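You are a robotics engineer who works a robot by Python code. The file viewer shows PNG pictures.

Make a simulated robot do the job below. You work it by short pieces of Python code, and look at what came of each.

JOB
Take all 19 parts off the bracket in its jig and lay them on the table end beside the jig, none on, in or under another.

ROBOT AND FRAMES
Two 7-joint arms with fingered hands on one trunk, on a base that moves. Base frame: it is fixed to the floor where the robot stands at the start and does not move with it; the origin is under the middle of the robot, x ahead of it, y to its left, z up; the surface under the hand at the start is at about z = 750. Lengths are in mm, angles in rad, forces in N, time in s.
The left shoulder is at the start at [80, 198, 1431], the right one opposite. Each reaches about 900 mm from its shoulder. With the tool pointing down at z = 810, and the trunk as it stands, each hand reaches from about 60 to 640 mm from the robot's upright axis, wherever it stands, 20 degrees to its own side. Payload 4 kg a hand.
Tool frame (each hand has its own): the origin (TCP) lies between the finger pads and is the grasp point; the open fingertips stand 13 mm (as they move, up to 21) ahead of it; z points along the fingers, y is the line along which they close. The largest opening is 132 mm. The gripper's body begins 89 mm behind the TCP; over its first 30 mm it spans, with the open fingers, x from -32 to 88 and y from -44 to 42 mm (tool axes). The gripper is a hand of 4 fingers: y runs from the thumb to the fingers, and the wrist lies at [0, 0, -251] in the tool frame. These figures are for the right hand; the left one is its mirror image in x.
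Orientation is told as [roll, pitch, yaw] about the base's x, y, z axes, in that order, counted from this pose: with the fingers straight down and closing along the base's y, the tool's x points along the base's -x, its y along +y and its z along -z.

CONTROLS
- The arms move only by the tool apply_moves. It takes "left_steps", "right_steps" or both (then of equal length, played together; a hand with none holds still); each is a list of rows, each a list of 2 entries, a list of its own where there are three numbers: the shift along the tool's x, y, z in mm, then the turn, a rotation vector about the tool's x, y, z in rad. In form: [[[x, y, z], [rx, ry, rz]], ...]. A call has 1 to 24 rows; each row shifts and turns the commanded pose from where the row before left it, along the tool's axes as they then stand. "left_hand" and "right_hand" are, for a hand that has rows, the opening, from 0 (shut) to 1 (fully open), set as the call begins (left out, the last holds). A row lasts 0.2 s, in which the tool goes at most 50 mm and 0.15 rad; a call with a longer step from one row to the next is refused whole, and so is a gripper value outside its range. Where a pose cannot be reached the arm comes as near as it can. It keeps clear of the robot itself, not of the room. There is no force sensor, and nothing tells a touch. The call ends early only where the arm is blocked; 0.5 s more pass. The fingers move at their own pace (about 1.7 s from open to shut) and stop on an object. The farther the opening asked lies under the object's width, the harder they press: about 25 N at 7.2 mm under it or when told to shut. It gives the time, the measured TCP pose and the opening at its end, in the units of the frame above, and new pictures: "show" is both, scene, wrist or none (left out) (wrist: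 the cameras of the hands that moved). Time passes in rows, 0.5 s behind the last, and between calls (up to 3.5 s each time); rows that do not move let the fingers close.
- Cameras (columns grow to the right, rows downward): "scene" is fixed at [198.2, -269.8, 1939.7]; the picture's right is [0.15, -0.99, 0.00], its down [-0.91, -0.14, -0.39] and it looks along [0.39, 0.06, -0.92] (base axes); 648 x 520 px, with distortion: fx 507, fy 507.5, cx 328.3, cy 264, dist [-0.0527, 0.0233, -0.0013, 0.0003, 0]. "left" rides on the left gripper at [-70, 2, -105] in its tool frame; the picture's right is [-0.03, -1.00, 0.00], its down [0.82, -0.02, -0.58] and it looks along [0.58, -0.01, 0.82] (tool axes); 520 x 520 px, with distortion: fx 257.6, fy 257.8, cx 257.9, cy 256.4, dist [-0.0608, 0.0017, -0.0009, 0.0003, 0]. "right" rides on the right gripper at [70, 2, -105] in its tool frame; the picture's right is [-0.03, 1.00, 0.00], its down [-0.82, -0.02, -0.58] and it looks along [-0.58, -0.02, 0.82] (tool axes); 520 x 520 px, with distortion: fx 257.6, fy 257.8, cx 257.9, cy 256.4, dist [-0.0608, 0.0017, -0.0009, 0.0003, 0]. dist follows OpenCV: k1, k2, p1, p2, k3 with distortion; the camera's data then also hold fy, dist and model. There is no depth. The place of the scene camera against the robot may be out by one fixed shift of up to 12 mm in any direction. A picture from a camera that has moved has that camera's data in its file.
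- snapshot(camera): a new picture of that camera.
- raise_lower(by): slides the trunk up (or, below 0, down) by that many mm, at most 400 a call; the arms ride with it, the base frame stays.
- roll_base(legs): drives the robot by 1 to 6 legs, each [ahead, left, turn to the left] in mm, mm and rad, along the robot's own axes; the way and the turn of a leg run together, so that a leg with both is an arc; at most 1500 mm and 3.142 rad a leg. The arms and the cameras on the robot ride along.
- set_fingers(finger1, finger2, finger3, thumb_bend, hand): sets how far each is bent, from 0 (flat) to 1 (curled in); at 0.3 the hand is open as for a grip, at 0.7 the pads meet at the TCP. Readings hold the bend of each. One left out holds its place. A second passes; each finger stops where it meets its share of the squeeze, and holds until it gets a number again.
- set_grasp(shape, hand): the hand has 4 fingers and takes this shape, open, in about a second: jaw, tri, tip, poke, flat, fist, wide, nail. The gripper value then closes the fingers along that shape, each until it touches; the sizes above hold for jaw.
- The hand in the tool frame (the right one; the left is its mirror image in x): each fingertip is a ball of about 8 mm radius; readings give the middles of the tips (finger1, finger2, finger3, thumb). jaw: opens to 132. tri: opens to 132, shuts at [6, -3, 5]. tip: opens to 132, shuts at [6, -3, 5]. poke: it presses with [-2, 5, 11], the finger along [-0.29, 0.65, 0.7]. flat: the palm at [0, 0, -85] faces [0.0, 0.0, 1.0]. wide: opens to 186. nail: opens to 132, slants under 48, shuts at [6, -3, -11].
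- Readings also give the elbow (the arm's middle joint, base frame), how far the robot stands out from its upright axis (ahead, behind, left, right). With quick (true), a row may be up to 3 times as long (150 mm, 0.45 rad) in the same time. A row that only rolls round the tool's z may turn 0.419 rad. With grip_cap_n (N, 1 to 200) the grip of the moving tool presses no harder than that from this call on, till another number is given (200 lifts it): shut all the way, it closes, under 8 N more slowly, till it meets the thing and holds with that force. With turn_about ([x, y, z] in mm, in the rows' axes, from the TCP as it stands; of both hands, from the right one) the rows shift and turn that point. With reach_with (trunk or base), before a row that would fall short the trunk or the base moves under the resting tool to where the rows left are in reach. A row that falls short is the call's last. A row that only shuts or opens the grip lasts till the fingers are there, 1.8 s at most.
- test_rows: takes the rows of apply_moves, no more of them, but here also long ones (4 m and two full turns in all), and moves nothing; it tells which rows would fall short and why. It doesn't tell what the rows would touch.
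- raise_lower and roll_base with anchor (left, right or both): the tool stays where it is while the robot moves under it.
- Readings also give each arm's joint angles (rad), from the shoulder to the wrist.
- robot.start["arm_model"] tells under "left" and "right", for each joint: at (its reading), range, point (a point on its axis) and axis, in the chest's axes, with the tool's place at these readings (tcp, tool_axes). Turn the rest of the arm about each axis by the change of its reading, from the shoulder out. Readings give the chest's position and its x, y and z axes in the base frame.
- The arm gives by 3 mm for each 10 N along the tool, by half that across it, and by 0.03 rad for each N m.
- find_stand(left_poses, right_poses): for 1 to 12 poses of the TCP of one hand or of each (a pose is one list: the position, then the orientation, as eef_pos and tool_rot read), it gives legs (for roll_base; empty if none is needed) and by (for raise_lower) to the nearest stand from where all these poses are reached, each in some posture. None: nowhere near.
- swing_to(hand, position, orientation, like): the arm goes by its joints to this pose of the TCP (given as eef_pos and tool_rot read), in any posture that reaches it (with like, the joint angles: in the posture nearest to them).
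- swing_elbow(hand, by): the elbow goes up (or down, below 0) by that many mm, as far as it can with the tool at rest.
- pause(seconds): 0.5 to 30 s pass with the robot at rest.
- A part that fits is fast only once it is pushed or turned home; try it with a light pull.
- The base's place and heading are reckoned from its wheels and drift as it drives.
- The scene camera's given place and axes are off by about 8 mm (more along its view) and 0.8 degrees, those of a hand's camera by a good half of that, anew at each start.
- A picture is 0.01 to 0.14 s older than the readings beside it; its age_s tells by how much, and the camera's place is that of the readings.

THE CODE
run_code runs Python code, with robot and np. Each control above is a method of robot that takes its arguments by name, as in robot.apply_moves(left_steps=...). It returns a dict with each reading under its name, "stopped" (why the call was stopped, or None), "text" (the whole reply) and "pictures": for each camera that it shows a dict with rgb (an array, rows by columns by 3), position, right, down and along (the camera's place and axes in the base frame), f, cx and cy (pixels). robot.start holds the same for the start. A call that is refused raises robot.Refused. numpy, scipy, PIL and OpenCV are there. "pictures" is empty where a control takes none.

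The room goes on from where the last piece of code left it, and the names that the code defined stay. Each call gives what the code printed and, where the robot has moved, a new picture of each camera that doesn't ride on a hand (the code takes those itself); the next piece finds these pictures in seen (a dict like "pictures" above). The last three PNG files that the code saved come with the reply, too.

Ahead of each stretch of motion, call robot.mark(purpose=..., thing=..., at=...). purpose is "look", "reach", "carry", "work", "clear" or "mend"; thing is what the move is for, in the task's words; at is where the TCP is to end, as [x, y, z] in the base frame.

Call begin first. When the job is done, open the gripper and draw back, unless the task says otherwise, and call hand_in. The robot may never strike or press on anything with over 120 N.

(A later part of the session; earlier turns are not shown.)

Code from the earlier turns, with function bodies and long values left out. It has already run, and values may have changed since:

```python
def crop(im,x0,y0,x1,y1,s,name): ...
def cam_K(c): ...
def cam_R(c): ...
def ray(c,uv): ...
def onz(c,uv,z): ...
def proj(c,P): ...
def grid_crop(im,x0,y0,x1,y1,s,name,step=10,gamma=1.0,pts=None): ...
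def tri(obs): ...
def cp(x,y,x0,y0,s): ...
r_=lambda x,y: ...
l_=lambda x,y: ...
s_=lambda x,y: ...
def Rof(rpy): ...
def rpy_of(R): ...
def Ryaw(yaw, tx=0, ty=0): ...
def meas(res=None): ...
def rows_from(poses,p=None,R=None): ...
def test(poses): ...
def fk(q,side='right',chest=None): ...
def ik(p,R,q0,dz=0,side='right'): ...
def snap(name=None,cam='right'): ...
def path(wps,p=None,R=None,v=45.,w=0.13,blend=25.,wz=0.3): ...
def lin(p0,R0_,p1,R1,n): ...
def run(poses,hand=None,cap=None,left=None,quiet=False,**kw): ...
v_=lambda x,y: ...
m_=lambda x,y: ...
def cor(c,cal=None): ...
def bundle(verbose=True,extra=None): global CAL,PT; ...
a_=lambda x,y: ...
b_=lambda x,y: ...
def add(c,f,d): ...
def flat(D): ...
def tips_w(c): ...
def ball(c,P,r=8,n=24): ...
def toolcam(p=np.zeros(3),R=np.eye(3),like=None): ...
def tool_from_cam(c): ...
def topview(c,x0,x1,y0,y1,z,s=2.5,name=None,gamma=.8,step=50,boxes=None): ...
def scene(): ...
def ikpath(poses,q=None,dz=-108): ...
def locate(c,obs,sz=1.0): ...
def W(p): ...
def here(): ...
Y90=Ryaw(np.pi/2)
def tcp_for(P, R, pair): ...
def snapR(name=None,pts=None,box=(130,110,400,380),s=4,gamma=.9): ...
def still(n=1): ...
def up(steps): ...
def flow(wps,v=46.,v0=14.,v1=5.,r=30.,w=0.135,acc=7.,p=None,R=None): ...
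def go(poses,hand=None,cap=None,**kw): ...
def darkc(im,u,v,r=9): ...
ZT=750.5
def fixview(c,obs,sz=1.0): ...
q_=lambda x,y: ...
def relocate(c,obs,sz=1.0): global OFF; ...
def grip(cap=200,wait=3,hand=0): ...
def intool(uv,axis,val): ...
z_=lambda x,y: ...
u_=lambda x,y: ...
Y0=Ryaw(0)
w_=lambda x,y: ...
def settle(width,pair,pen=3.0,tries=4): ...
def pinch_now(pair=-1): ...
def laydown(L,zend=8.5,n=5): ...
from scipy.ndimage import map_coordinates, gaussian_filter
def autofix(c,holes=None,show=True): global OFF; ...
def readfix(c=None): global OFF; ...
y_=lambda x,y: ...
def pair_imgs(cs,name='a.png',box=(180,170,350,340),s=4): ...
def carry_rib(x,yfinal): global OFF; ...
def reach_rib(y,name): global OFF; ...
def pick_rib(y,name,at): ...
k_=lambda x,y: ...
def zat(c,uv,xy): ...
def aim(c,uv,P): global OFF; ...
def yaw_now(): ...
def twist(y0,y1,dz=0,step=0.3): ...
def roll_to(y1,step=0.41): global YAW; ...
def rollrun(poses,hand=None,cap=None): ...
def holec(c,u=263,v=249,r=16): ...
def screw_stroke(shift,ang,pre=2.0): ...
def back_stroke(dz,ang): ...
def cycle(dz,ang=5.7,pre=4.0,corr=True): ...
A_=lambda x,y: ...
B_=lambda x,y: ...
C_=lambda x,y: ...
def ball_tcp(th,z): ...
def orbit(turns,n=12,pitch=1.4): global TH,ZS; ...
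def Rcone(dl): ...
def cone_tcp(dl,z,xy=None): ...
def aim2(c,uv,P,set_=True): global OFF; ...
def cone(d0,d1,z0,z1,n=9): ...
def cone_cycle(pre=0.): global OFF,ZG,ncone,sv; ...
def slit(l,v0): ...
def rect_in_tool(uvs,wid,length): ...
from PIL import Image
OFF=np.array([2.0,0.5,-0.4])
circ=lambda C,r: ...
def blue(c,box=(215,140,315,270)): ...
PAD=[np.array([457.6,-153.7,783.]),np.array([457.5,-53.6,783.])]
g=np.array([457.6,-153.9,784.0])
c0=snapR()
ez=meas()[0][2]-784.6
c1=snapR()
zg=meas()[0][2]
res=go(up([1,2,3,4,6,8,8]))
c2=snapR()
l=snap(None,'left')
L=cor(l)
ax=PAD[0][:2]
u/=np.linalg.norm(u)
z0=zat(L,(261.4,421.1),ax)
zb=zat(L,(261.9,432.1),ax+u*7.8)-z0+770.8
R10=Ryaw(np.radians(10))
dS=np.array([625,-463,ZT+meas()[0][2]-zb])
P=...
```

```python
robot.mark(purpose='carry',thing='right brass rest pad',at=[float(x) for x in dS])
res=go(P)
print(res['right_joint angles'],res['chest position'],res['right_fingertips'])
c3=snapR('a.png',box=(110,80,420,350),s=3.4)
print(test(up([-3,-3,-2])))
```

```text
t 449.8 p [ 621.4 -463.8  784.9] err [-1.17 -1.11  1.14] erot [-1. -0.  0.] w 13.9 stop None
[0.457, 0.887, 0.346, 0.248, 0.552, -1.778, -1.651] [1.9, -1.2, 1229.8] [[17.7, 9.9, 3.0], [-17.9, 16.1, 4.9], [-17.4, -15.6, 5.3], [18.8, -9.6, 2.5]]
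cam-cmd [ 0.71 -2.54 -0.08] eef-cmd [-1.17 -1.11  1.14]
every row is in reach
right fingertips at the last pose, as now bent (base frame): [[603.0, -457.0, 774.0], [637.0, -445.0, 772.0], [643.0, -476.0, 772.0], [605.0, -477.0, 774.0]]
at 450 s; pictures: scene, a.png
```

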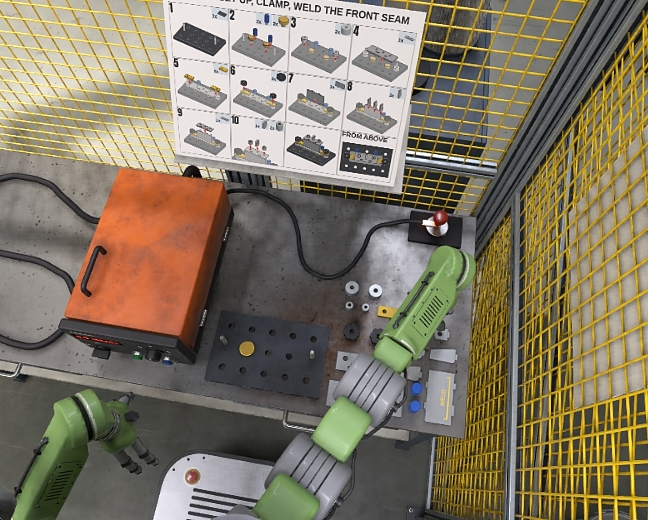

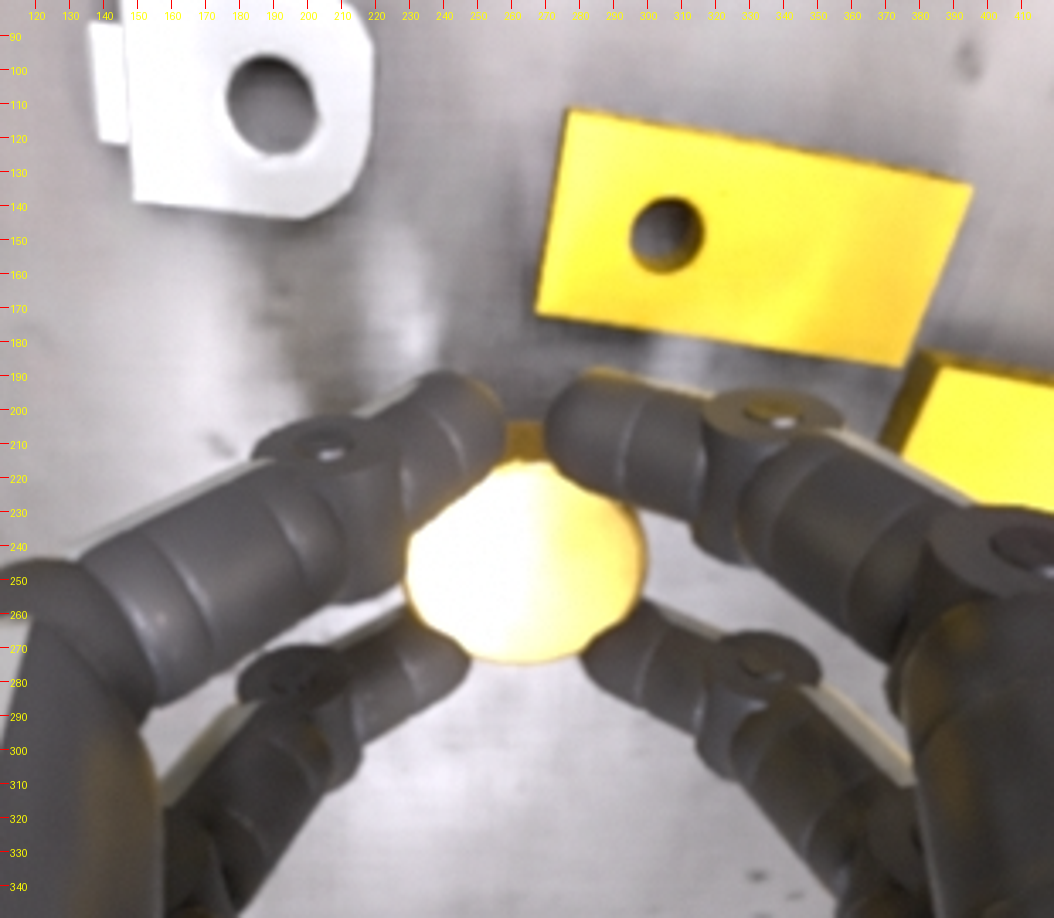

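```python
dz=meas()[0][2]-777.5
P=flow([(here()+[1.5,0,-dz],R10)],v=5,v0=4,v1=1.5,acc=1.5)
print(len(P))
res=go(P); print(res['right_fingertips'])
c5=snapR()
robot.mark(purpose='clear',thing='right brass rest pad',at=[625,-463,815])
if meas()[0][2]<780.5:
    res=run(still(1),hand=0.30); print(res['right_fingertips'])
c6=snapR()
pair_imgs([c5,c6],'a.png',box=(170,120,400,330),s=3.)
```

```text
3
t 450.6 p [ 622.8 -463.8  780.3] err [-1.27 -1.11  3.94] erot [-3. -2.  0.] w 13.9 stop None
[[17.7, 9.9, 3.0], [-17.9, 16.1, 4.9], [-17.4, -15.6, 5.3], [18.8, -9.6, 2.5]]
cam-cmd [ 0.03 -1.96  1.75] eef-cmd [-1.27 -1.11  3.94]
t 451.8 p [ 622.8 -463.4  778. ] err [-1.27 -0.71  1.64] erot [-1. -0.  0.] w 39.9 stop None
[[17.9, 27.7, 5.2], [-17.6, 28.2, 4.8], [-18.1, -28.2, 5.8], [18.4, -27.8, 5.4]]
cam-cmd [ 0.71 -0.07  1.94] eef-cmd [-1.27 -0.71  1.64]
at 452 s; pictures: scene, a.png
```

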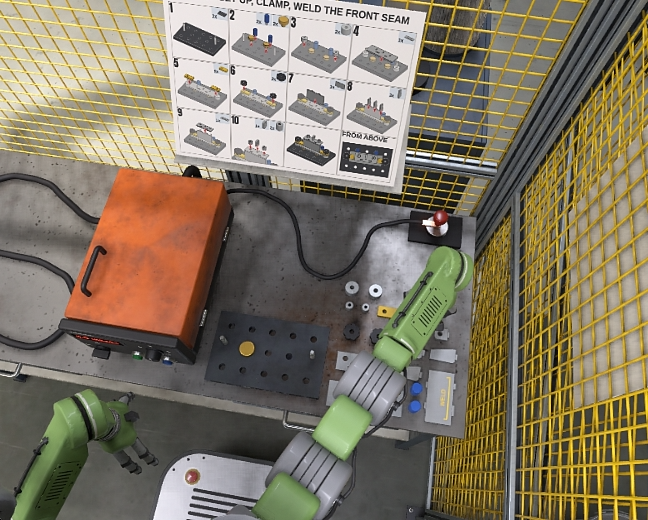

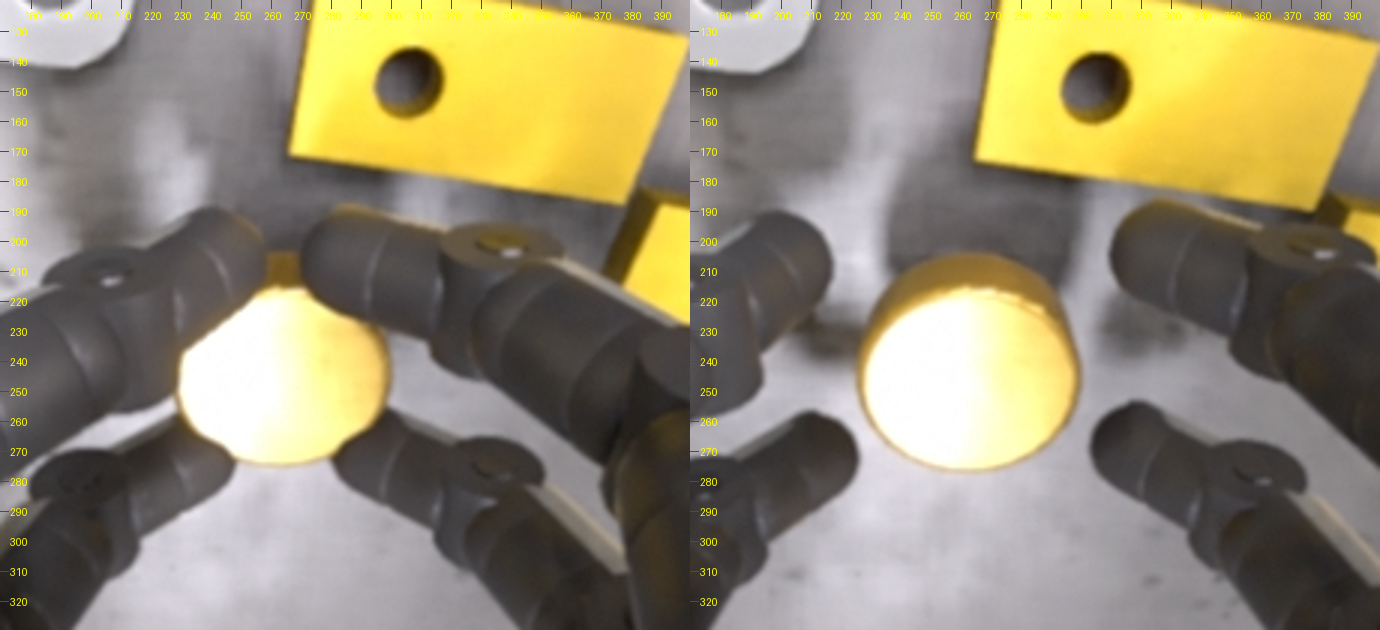

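```python
readfix(); OFF=np.array([1.8,0.9,0.0])
hv=np.array([457.5,-53.6,808.])
h=here()
P=flow([(h+[0,0,42],R10),(np.array([535,-200,840.]),Ryaw(np.radians(62))),(np.array([466,-68,828.]),Ryaw(np.radians(89))),(hv,Y90)],r=22,v0=12,w=.145)
print(len(P),test(P))
for p_,R_ in P[-8:]: print(np.round(p_+OFF),round(np.degrees(np.arctan2(-R_[1,0],-R_[0,0]))))
robot.mark(purpose='reach',thing='left brass rest pad',at=[457.5,-53.6,784])
res=go(P)
print(res['right_joint angles'],res['chest position'])
c=snapR(); cc=autofix(c)
grid_crop(c['rgb'],130,100,400,370,4,'a.png',gamma=.8,pts=proj(cc if cc else cor(c),np.r_[circ(PAD[1],18)]))
Sc=scene(); topview(Sc,540,720,-560,-240,ZT+22,s=3.5,name='top.png',step=25)
```

```text
15 every row is in reach
right fingertips at the last pose, as now bent (base frame): [[428.0, -73.0, 804.0], [428.0, -37.0, 804.0], [484.0, -37.0, 804.0], [484.0, -73.0, 804.0]]
[ 540. -215.  839.] 59
[ 522. -175.  838.] 67
[ 503. -139.  834.] 74
[ 487. -109.  832.] 81
[475. -85. 829.] 86
[465. -67. 824.] 89
[460. -58. 814.] 90
[458. -54. 808.] 90
t 455.9 p [455.2 -55.6 809.6] err [-0.5 -1.1  1.6] erot [-1.  1.  3.] w 39.1 stop None
[-0.363, -0.379, 1.368, 0.867, 0.883, -2.363, -1.895] [0.9, 0.3, 1227.9]
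cam-cmd [ 0.63 -0.87  1.21] eef-cmd [-0.5 -1.1  1.6]
holes 3 OFF [0.84 1.07 1.79] true-eef [1.34 2.17 0.19] d [0.21 1.94 0.57]
at 456 s; pictures: scene, a.png, top.png
```

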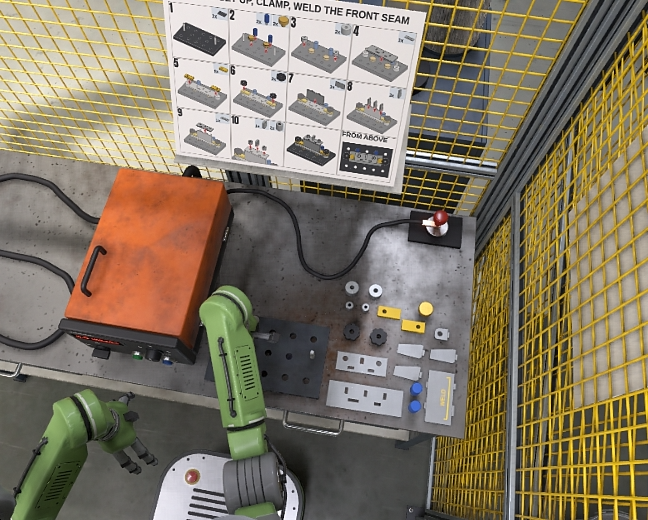

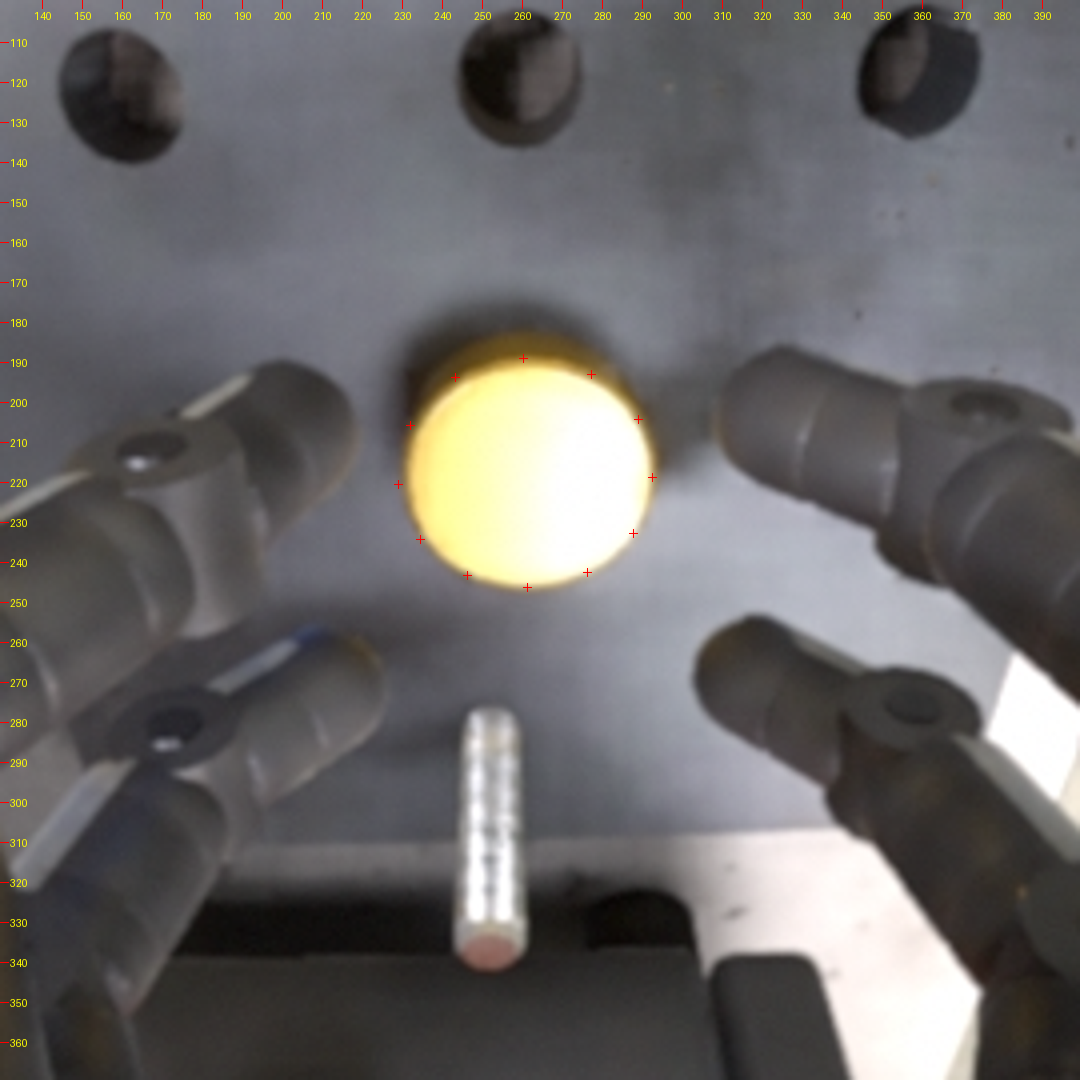

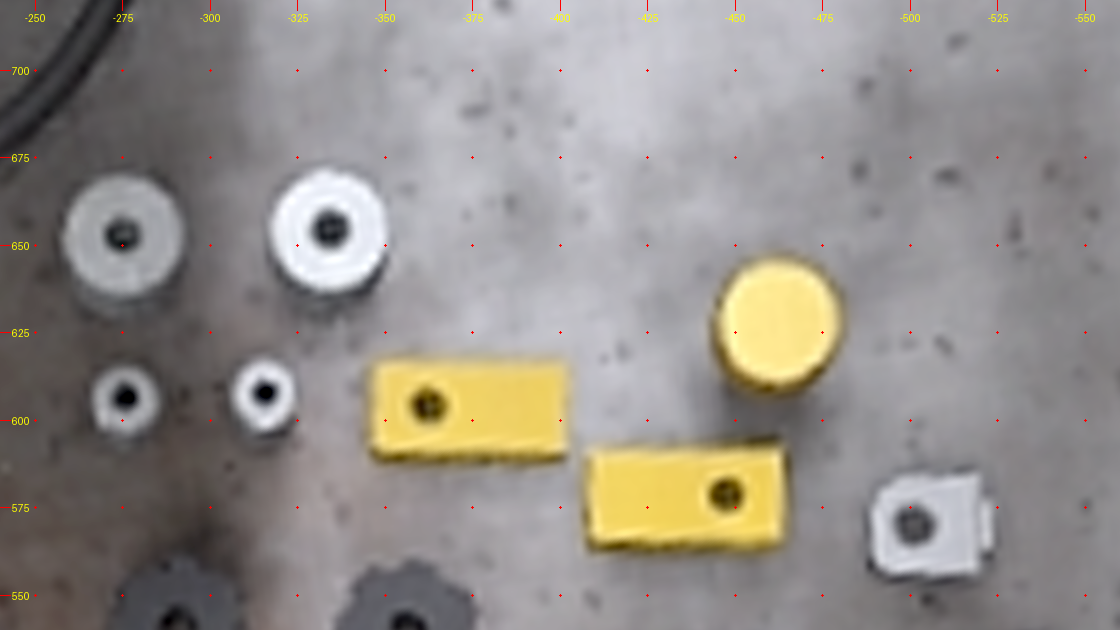

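```python
OFF[2]=1.0
g=np.array([457.3,-53.5,784.0])
res=go(flow([(g,Y90)],v=14,v0=9,v1=3))
c0=snapR()
ez=meas()[0][2]-784.4; print(ez)
P=still(2) if ez<0.8 else up([-ez,0])
res=run(P,hand=0,cap=12); print(res['right_fingertips'])
c1=snapR()
f=np.array(res['right_fingertips'])
if res['right_grip_width']>9 and f[:,2].min()>1.0:
    robot.mark(purpose='carry',thing='left brass rest pad',at=[651,-397,779])
    zg=meas()[0][2]
    res=go(up([1,2,3,4,6,8,8])); print(res['right_fingertips'])
c2=snapR()
pair_imgs([c0,c1,c2],'a.png',box=(190,160,340,310),s=3.3)
```

```text
t 456.9 p [456.8 -54.7 784.3] err [ 0.34 -0.13  1.3 ] erot [-1.  1.  3.] w 39.1 stop None
cam-cmd [ 1.76 -1.01  1.68] eef-cmd [ 0.34 -0.13  1.3 ]
-0.10000000000002274
t 457.8 p [456.5 -55.2 784.4] err [ 0.04 -0.63  1.4 ] erot [-1. -1.  3.] w 18.3 stop None
[[17.1, 18.0, 5.1], [-18.2, 19.8, 5.1], [-18.3, -19.9, 4.3], [18.3, -15.1, 4.4]]
cam-cmd [ 1.5  -1.54  1.79] eef-cmd [ 0.04 -0.63  1.4 ]
t 459.7 p [457.7 -54.1 813.8] err [ 1.24  0.47 -1.2 ] erot [-0.  1.  2.] w 10.9 stop None
[[17.9, 10.5, 4.2], [-17.4, 16.9, 4.5], [-18.4, -16.7, 5.3], [19.3, -4.8, 2.5]]
cam-cmd [ 2.04 -0.11 -0.45] eef-cmd [ 1.24  0.47 -1.2 ]
at 460 s; pictures: scene, a.png
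```

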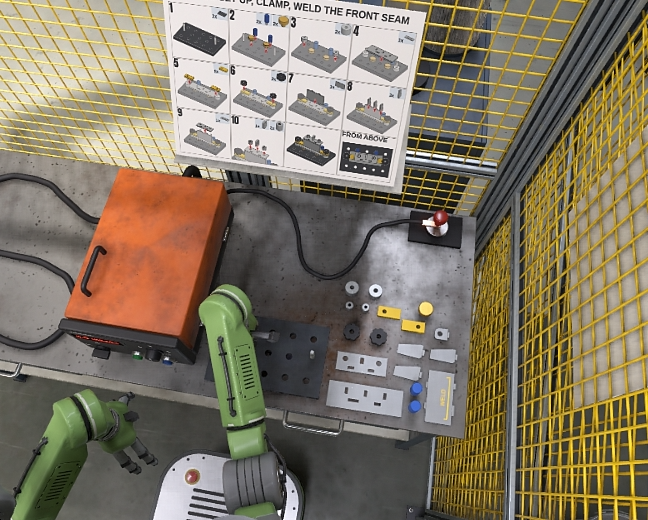

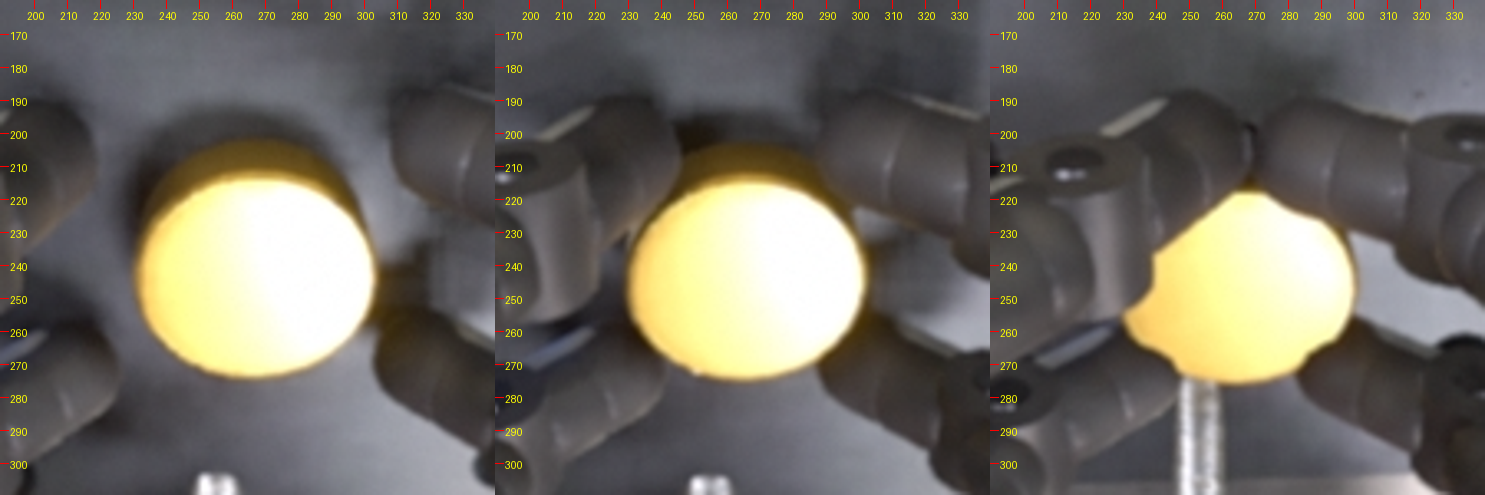

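```python
l=snap(None,'left'); l['kind']='L'; grid_crop(l['rgb'],275,390,345,450,14,'l.png',gamma=.7,step=5)
```

```text
at 460 s; pictures: l.png
```

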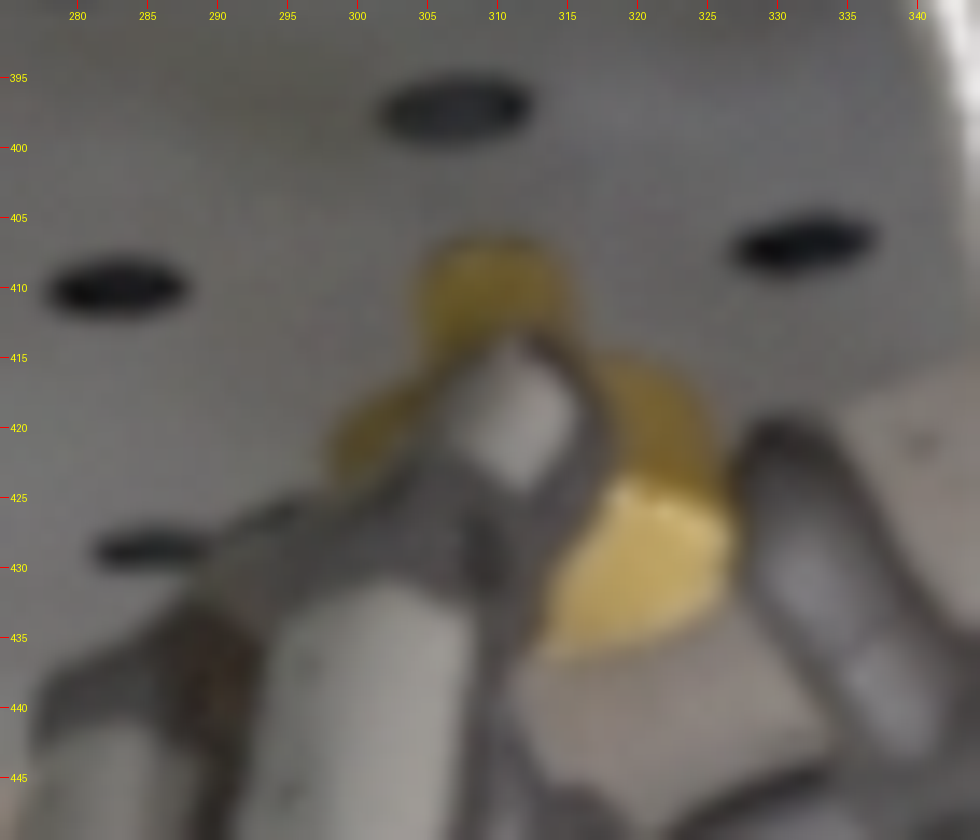

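```python
L=cor(l); ax=PAD[1][:2]; u=np.array(L['position'][:2])-ax; u/=np.linalg.norm(u)
z0=zat(L,(307,397.5),ax); zb=zat(L,(309.3,405.9),ax+u*7.8)-z0+770.8
hb=meas()[0][2]-zb; print(z0,zb,'below eef',hb)
readfix(); OFF=np.array([1.2,-0.3,0.8])
dS=np.array([650,-398,ZT+hb]); print(dS)
P=flow([(np.array([490,-95,828.]),Ryaw(np.radians(80))),(dS+[-10,14,38],Ryaw(np.radians(3))),(dS+[0,0,20],Y0),(dS+[0,0,7],Y0)],r=30,w=.145,v1=4,v0=10)
print(len(P),test(P))
for p_,R_ in P: print(np.round(p_+OFF),round(np.degrees(np.arctan2(-R_[1,0],-R_[0,0]))))
assert 25<hb<31
robot.mark(purpose='carry',thing='left brass rest pad',at=[float(x) for x in dS])
res=go(P)
print(res['right_joint angles'],res['chest position'],res['right_fingertips'])
c3=snapR('a.png',box=(110,80,420,350),s=3.4)
print(test(up([-3,-3,-2])))
```

```text
769.5574575709052 785.5984129582 below eef 28.20158704179994
[ 650.  -398.   778.7]
15 every row is in reach
right fingertips at the last pose, as now bent (base frame): [[631.0, -388.0, 782.0], [667.0, -381.0, 782.0], [667.0, -414.0, 781.0], [629.0, -403.0, 783.0]]
[467. -66. 819.] 87
[482. -85. 825.] 82
[ 500. -114.  827.] 75
[ 516. -144.  826.] 67
[ 531. -175.  825.] 59
[ 547. -205.  824.] 51
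[ 563. -236.  823.] 43
[ 579. -266.  821.] 34
[ 594. -296.  820.] 26
[ 610. -327.  819.] 18
[ 625. -356.  818.] 10
[ 638. -379.  815.] 5
[ 647. -393.  804.] 1
[ 650. -398.  792.] 0
[ 650. -398.  786.] 0
t 463.7 p [ 649.8 -398.   787.5] err [ 1.  -0.3  2.6] erot [-1.  1.  2.] w 10.6 stop None
[0.337, 0.881, 0.374, 0.236, 0.56, -1.799, -1.347] [2.9, -0.6, 1224.7] [[17.8, 10.0, 2.9], [-18.0, 16.8, 3.6], [-18.4, -16.7, 5.3], [19.3, -4.8, 2.5]]
cam-cmd [ 2.77 -0.82  2.05] eef-cmd [ 1.  -0.3  2.6]
every row is in reach
right fingertips at the last pose, as now bent (base frame): [[631.0, -388.0, 775.0], [667.0, -382.0, 774.0], [667.0, -414.0, 773.0], [629.0, -403.0, 775.0]]
at 464 s; pictures: scene, a.png
```

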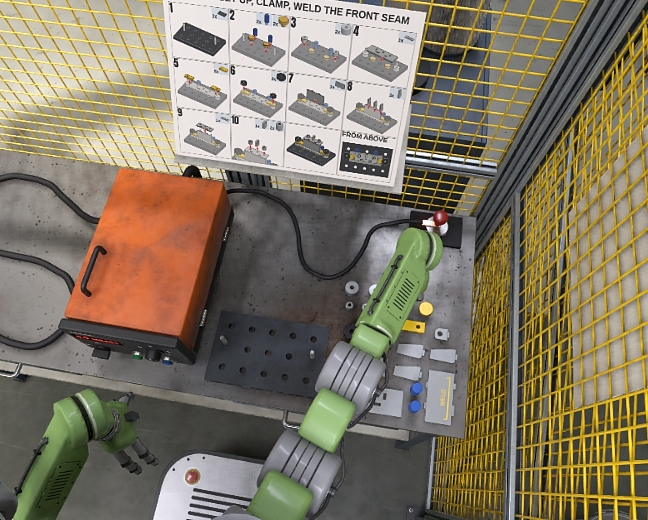

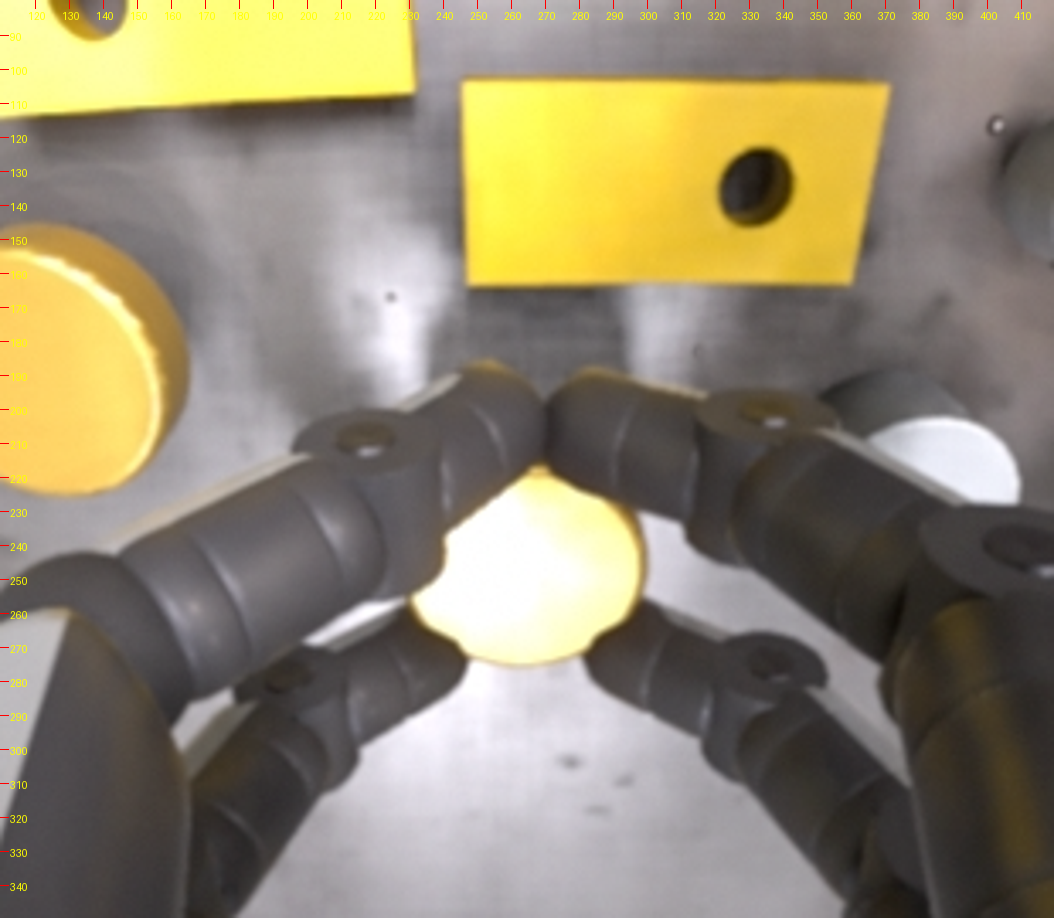

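```python
dz=meas()[0][2]-778.2
P=flow([(here()+[0,0,-dz],Y0)],v=5,v0=4.5,v1=1.5,acc=1.5)
print(len(P))
res=go(P); print(res['right_fingertips'])
c5=snapR()
robot.mark(purpose='clear',thing='left brass rest pad',at=[650,-398,820])
if meas()[0][2]<781.2:
    res=run(still(1),hand=0.30); print(res['right_fingertips'])
c6=snapR()
pair_imgs([c5,c6],'a.png',box=(140,120,400,330),s=2.8)
```

```text
3
t 464.6 p [ 648.  -396.6  780.1] err [-0.8  1.1  4.5] erot [-1. -1.  2.] w 10.6 stop None
[[17.8, 10.0, 2.9], [-18.0, 16.8, 3.6], [-18.4, -16.7, 5.3], [19.3, -4.8, 2.5]]
cam-cmd [ 2.57 -0.87  3.77] eef-cmd [-0.8  1.1  4.5]
t 465.8 p [ 649.6 -396.3  777.3] err [0.8 1.4 1.7] erot [-1.  1.  2.] w 40.3 stop None
[[18.0, 28.0, 5.3], [-18.0, 27.9, 5.1], [-17.3, -27.9, 5.3], [19.0, -27.9, 5.2]]
cam-cmd [2.28 0.25 0.52] eef-cmd [0.8 1.4 1.7]
at 466 s; pictures: scene, a.png
```

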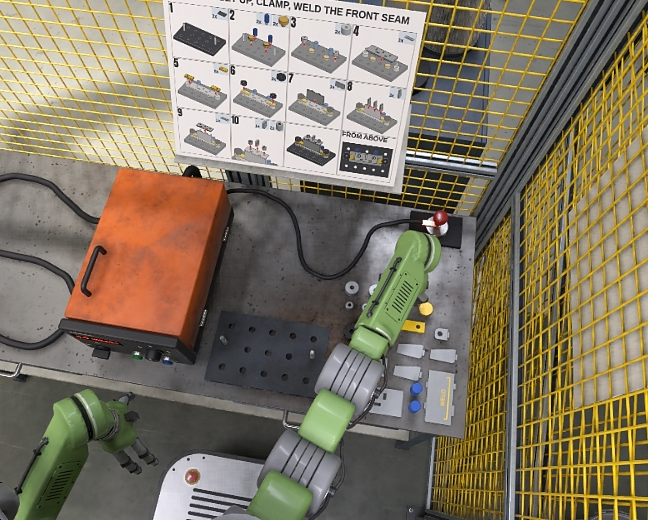

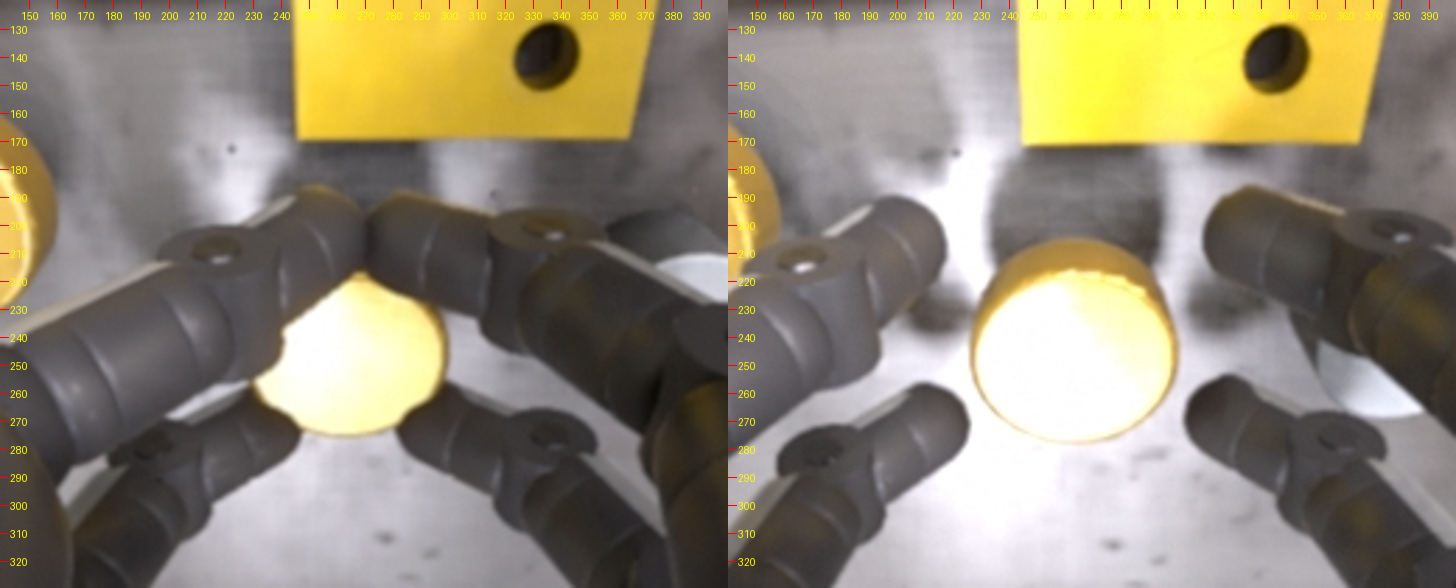

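```python
robot.mark(purpose='clear',thing='all parts laid out',at=[520,-130,915])
h=here()
P=flow([(h+[0,0,40],Y0),(h+[-12,20,70],Y0)],v0=12,v1=18,r=15)
res=go(P)
P=flow([(np.array([520,-130,915.]),Y0)],v0=20)
res=go(P,hand=1.0,cap=200)
print(res['right_joint angles'],res['right_grip_width'],res['left_eef_pos'])
Sc=scene(); topview(Sc,320,720,-600,-200,ZT+12,s=2.6,name='top.png',step=50)
Image.fromarray(Sc['rgb']).resize((1296,1040),Image.BICUBIC).save('sc.png')
c=snap('r.png')
```

```text
t 467.1 p [ 635.5 -378.4  849.3] err [-1.3 -0.7  3.7] erot [-2. -1.  2.] w 40.0 stop None
t 470.3 p [ 517.7 -130.4  917.3] err [-1.1 -0.7  3.1] erot [-1.  1.  2.] w 131.6 stop None
[-0.154, -0.127, 1.635, 0.478, 1.089, -2.632, -0.328] 131.6 [227.5, 132.6, 839.2]
at 470 s; pictures: scene, top.png, sc.png, r.png
```

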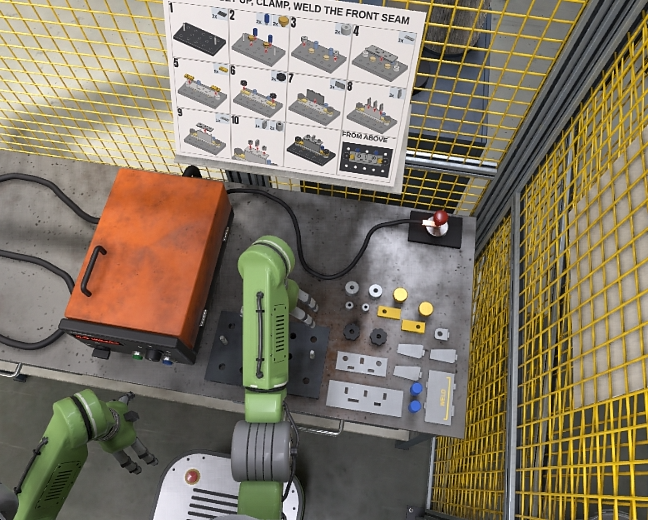

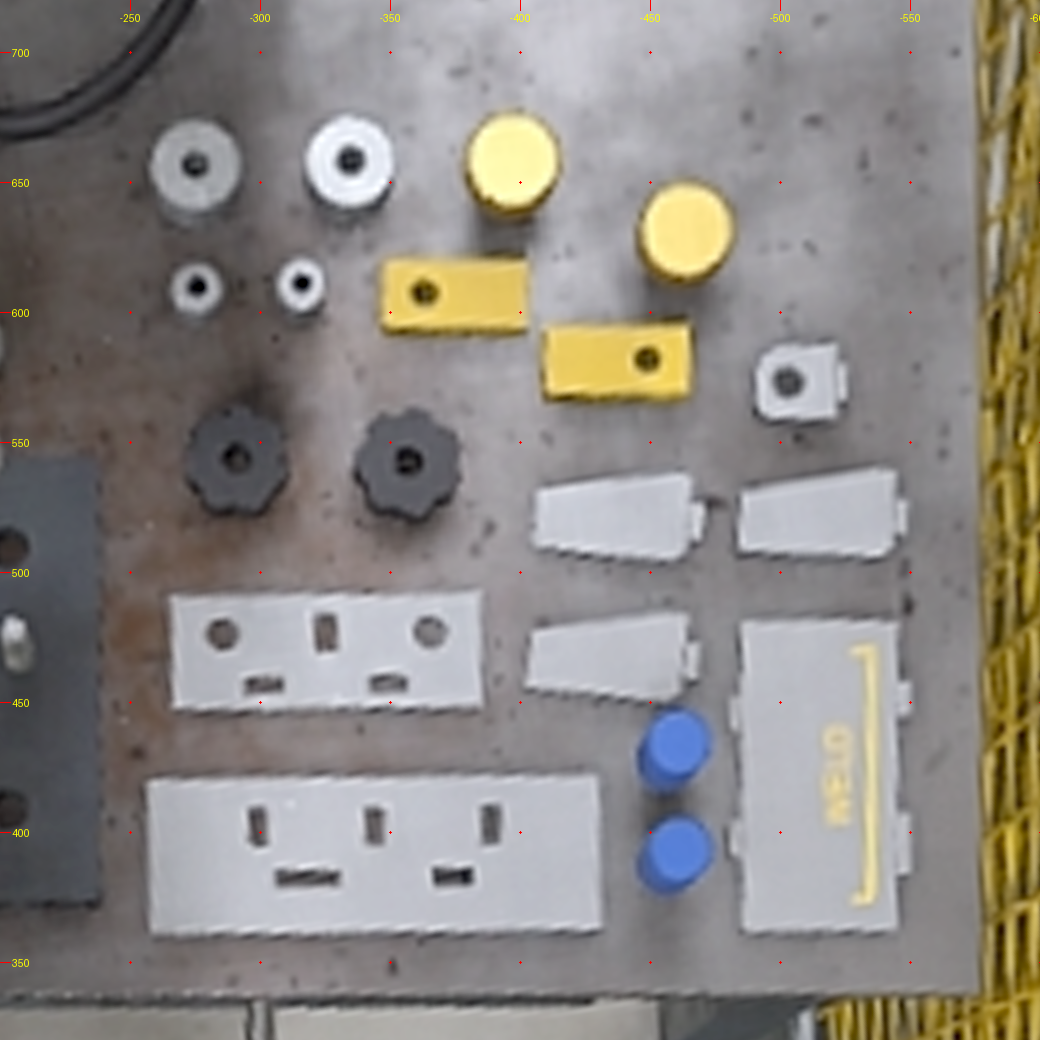

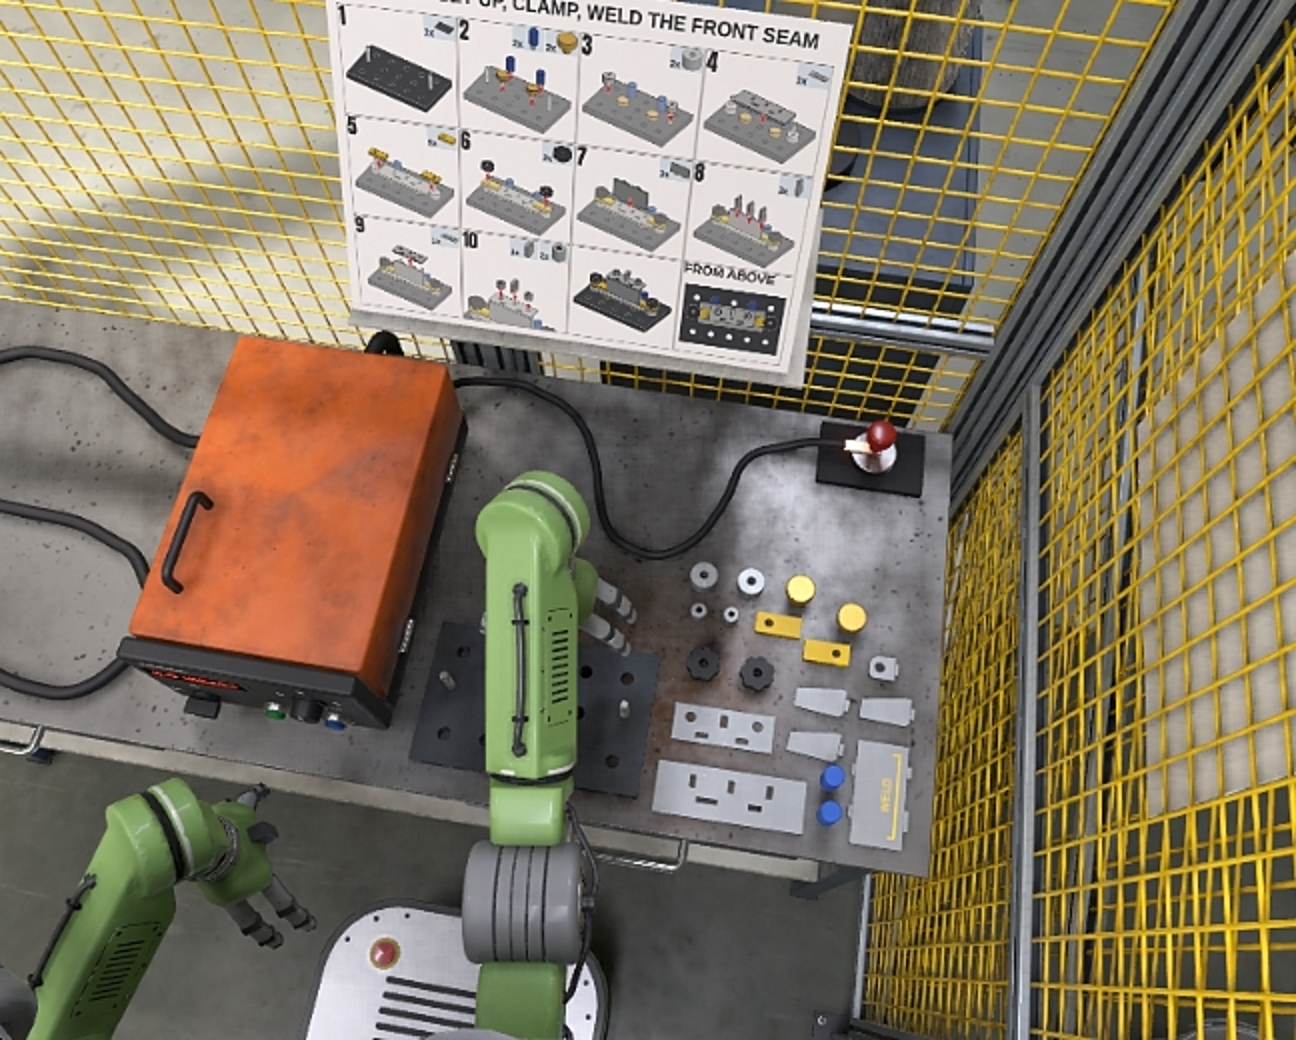

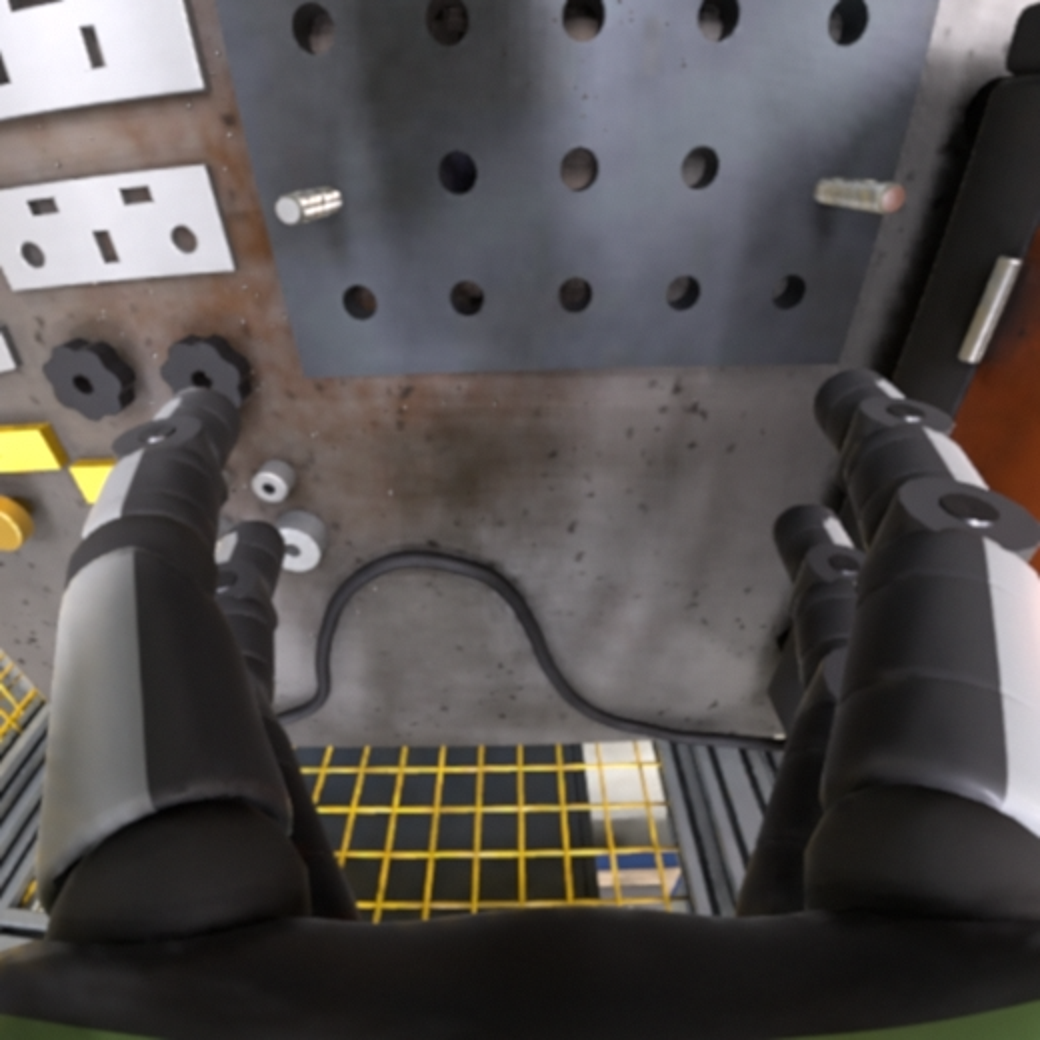

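```python
a=robot.start['pictures']['scene']['rgb'].astype(float); b=scene()['rgb'].astype(float)
d=np.clip(np.abs(gaussian_filter(a,(1,1,0))-gaussian_filter(b,(1,1,0))*a.mean()/b.mean()).max(2)*4,0,255)
im=np.vstack([a[140:470,0:520],b[140:470,0:520],np.dstack([d,d,d])[140:470,0:520]]).astype(np.uint8)
Image.fromarray(im).resize((780,1485),Image.BICUBIC).save('cmp.png')
```

```text
at 470 s; pictures: cmp.png
```

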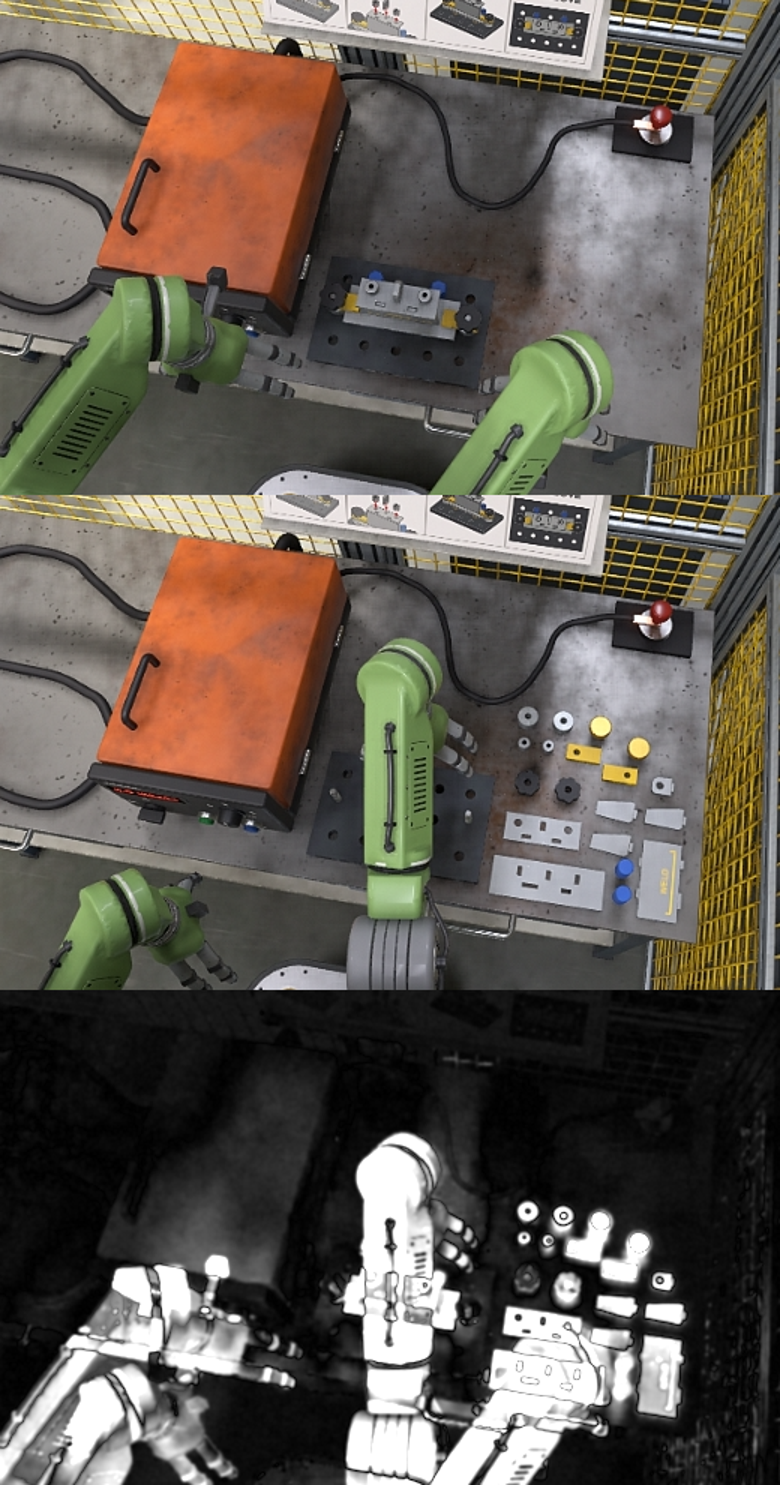

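Request:
hand_in()

```text
Handed in.
```

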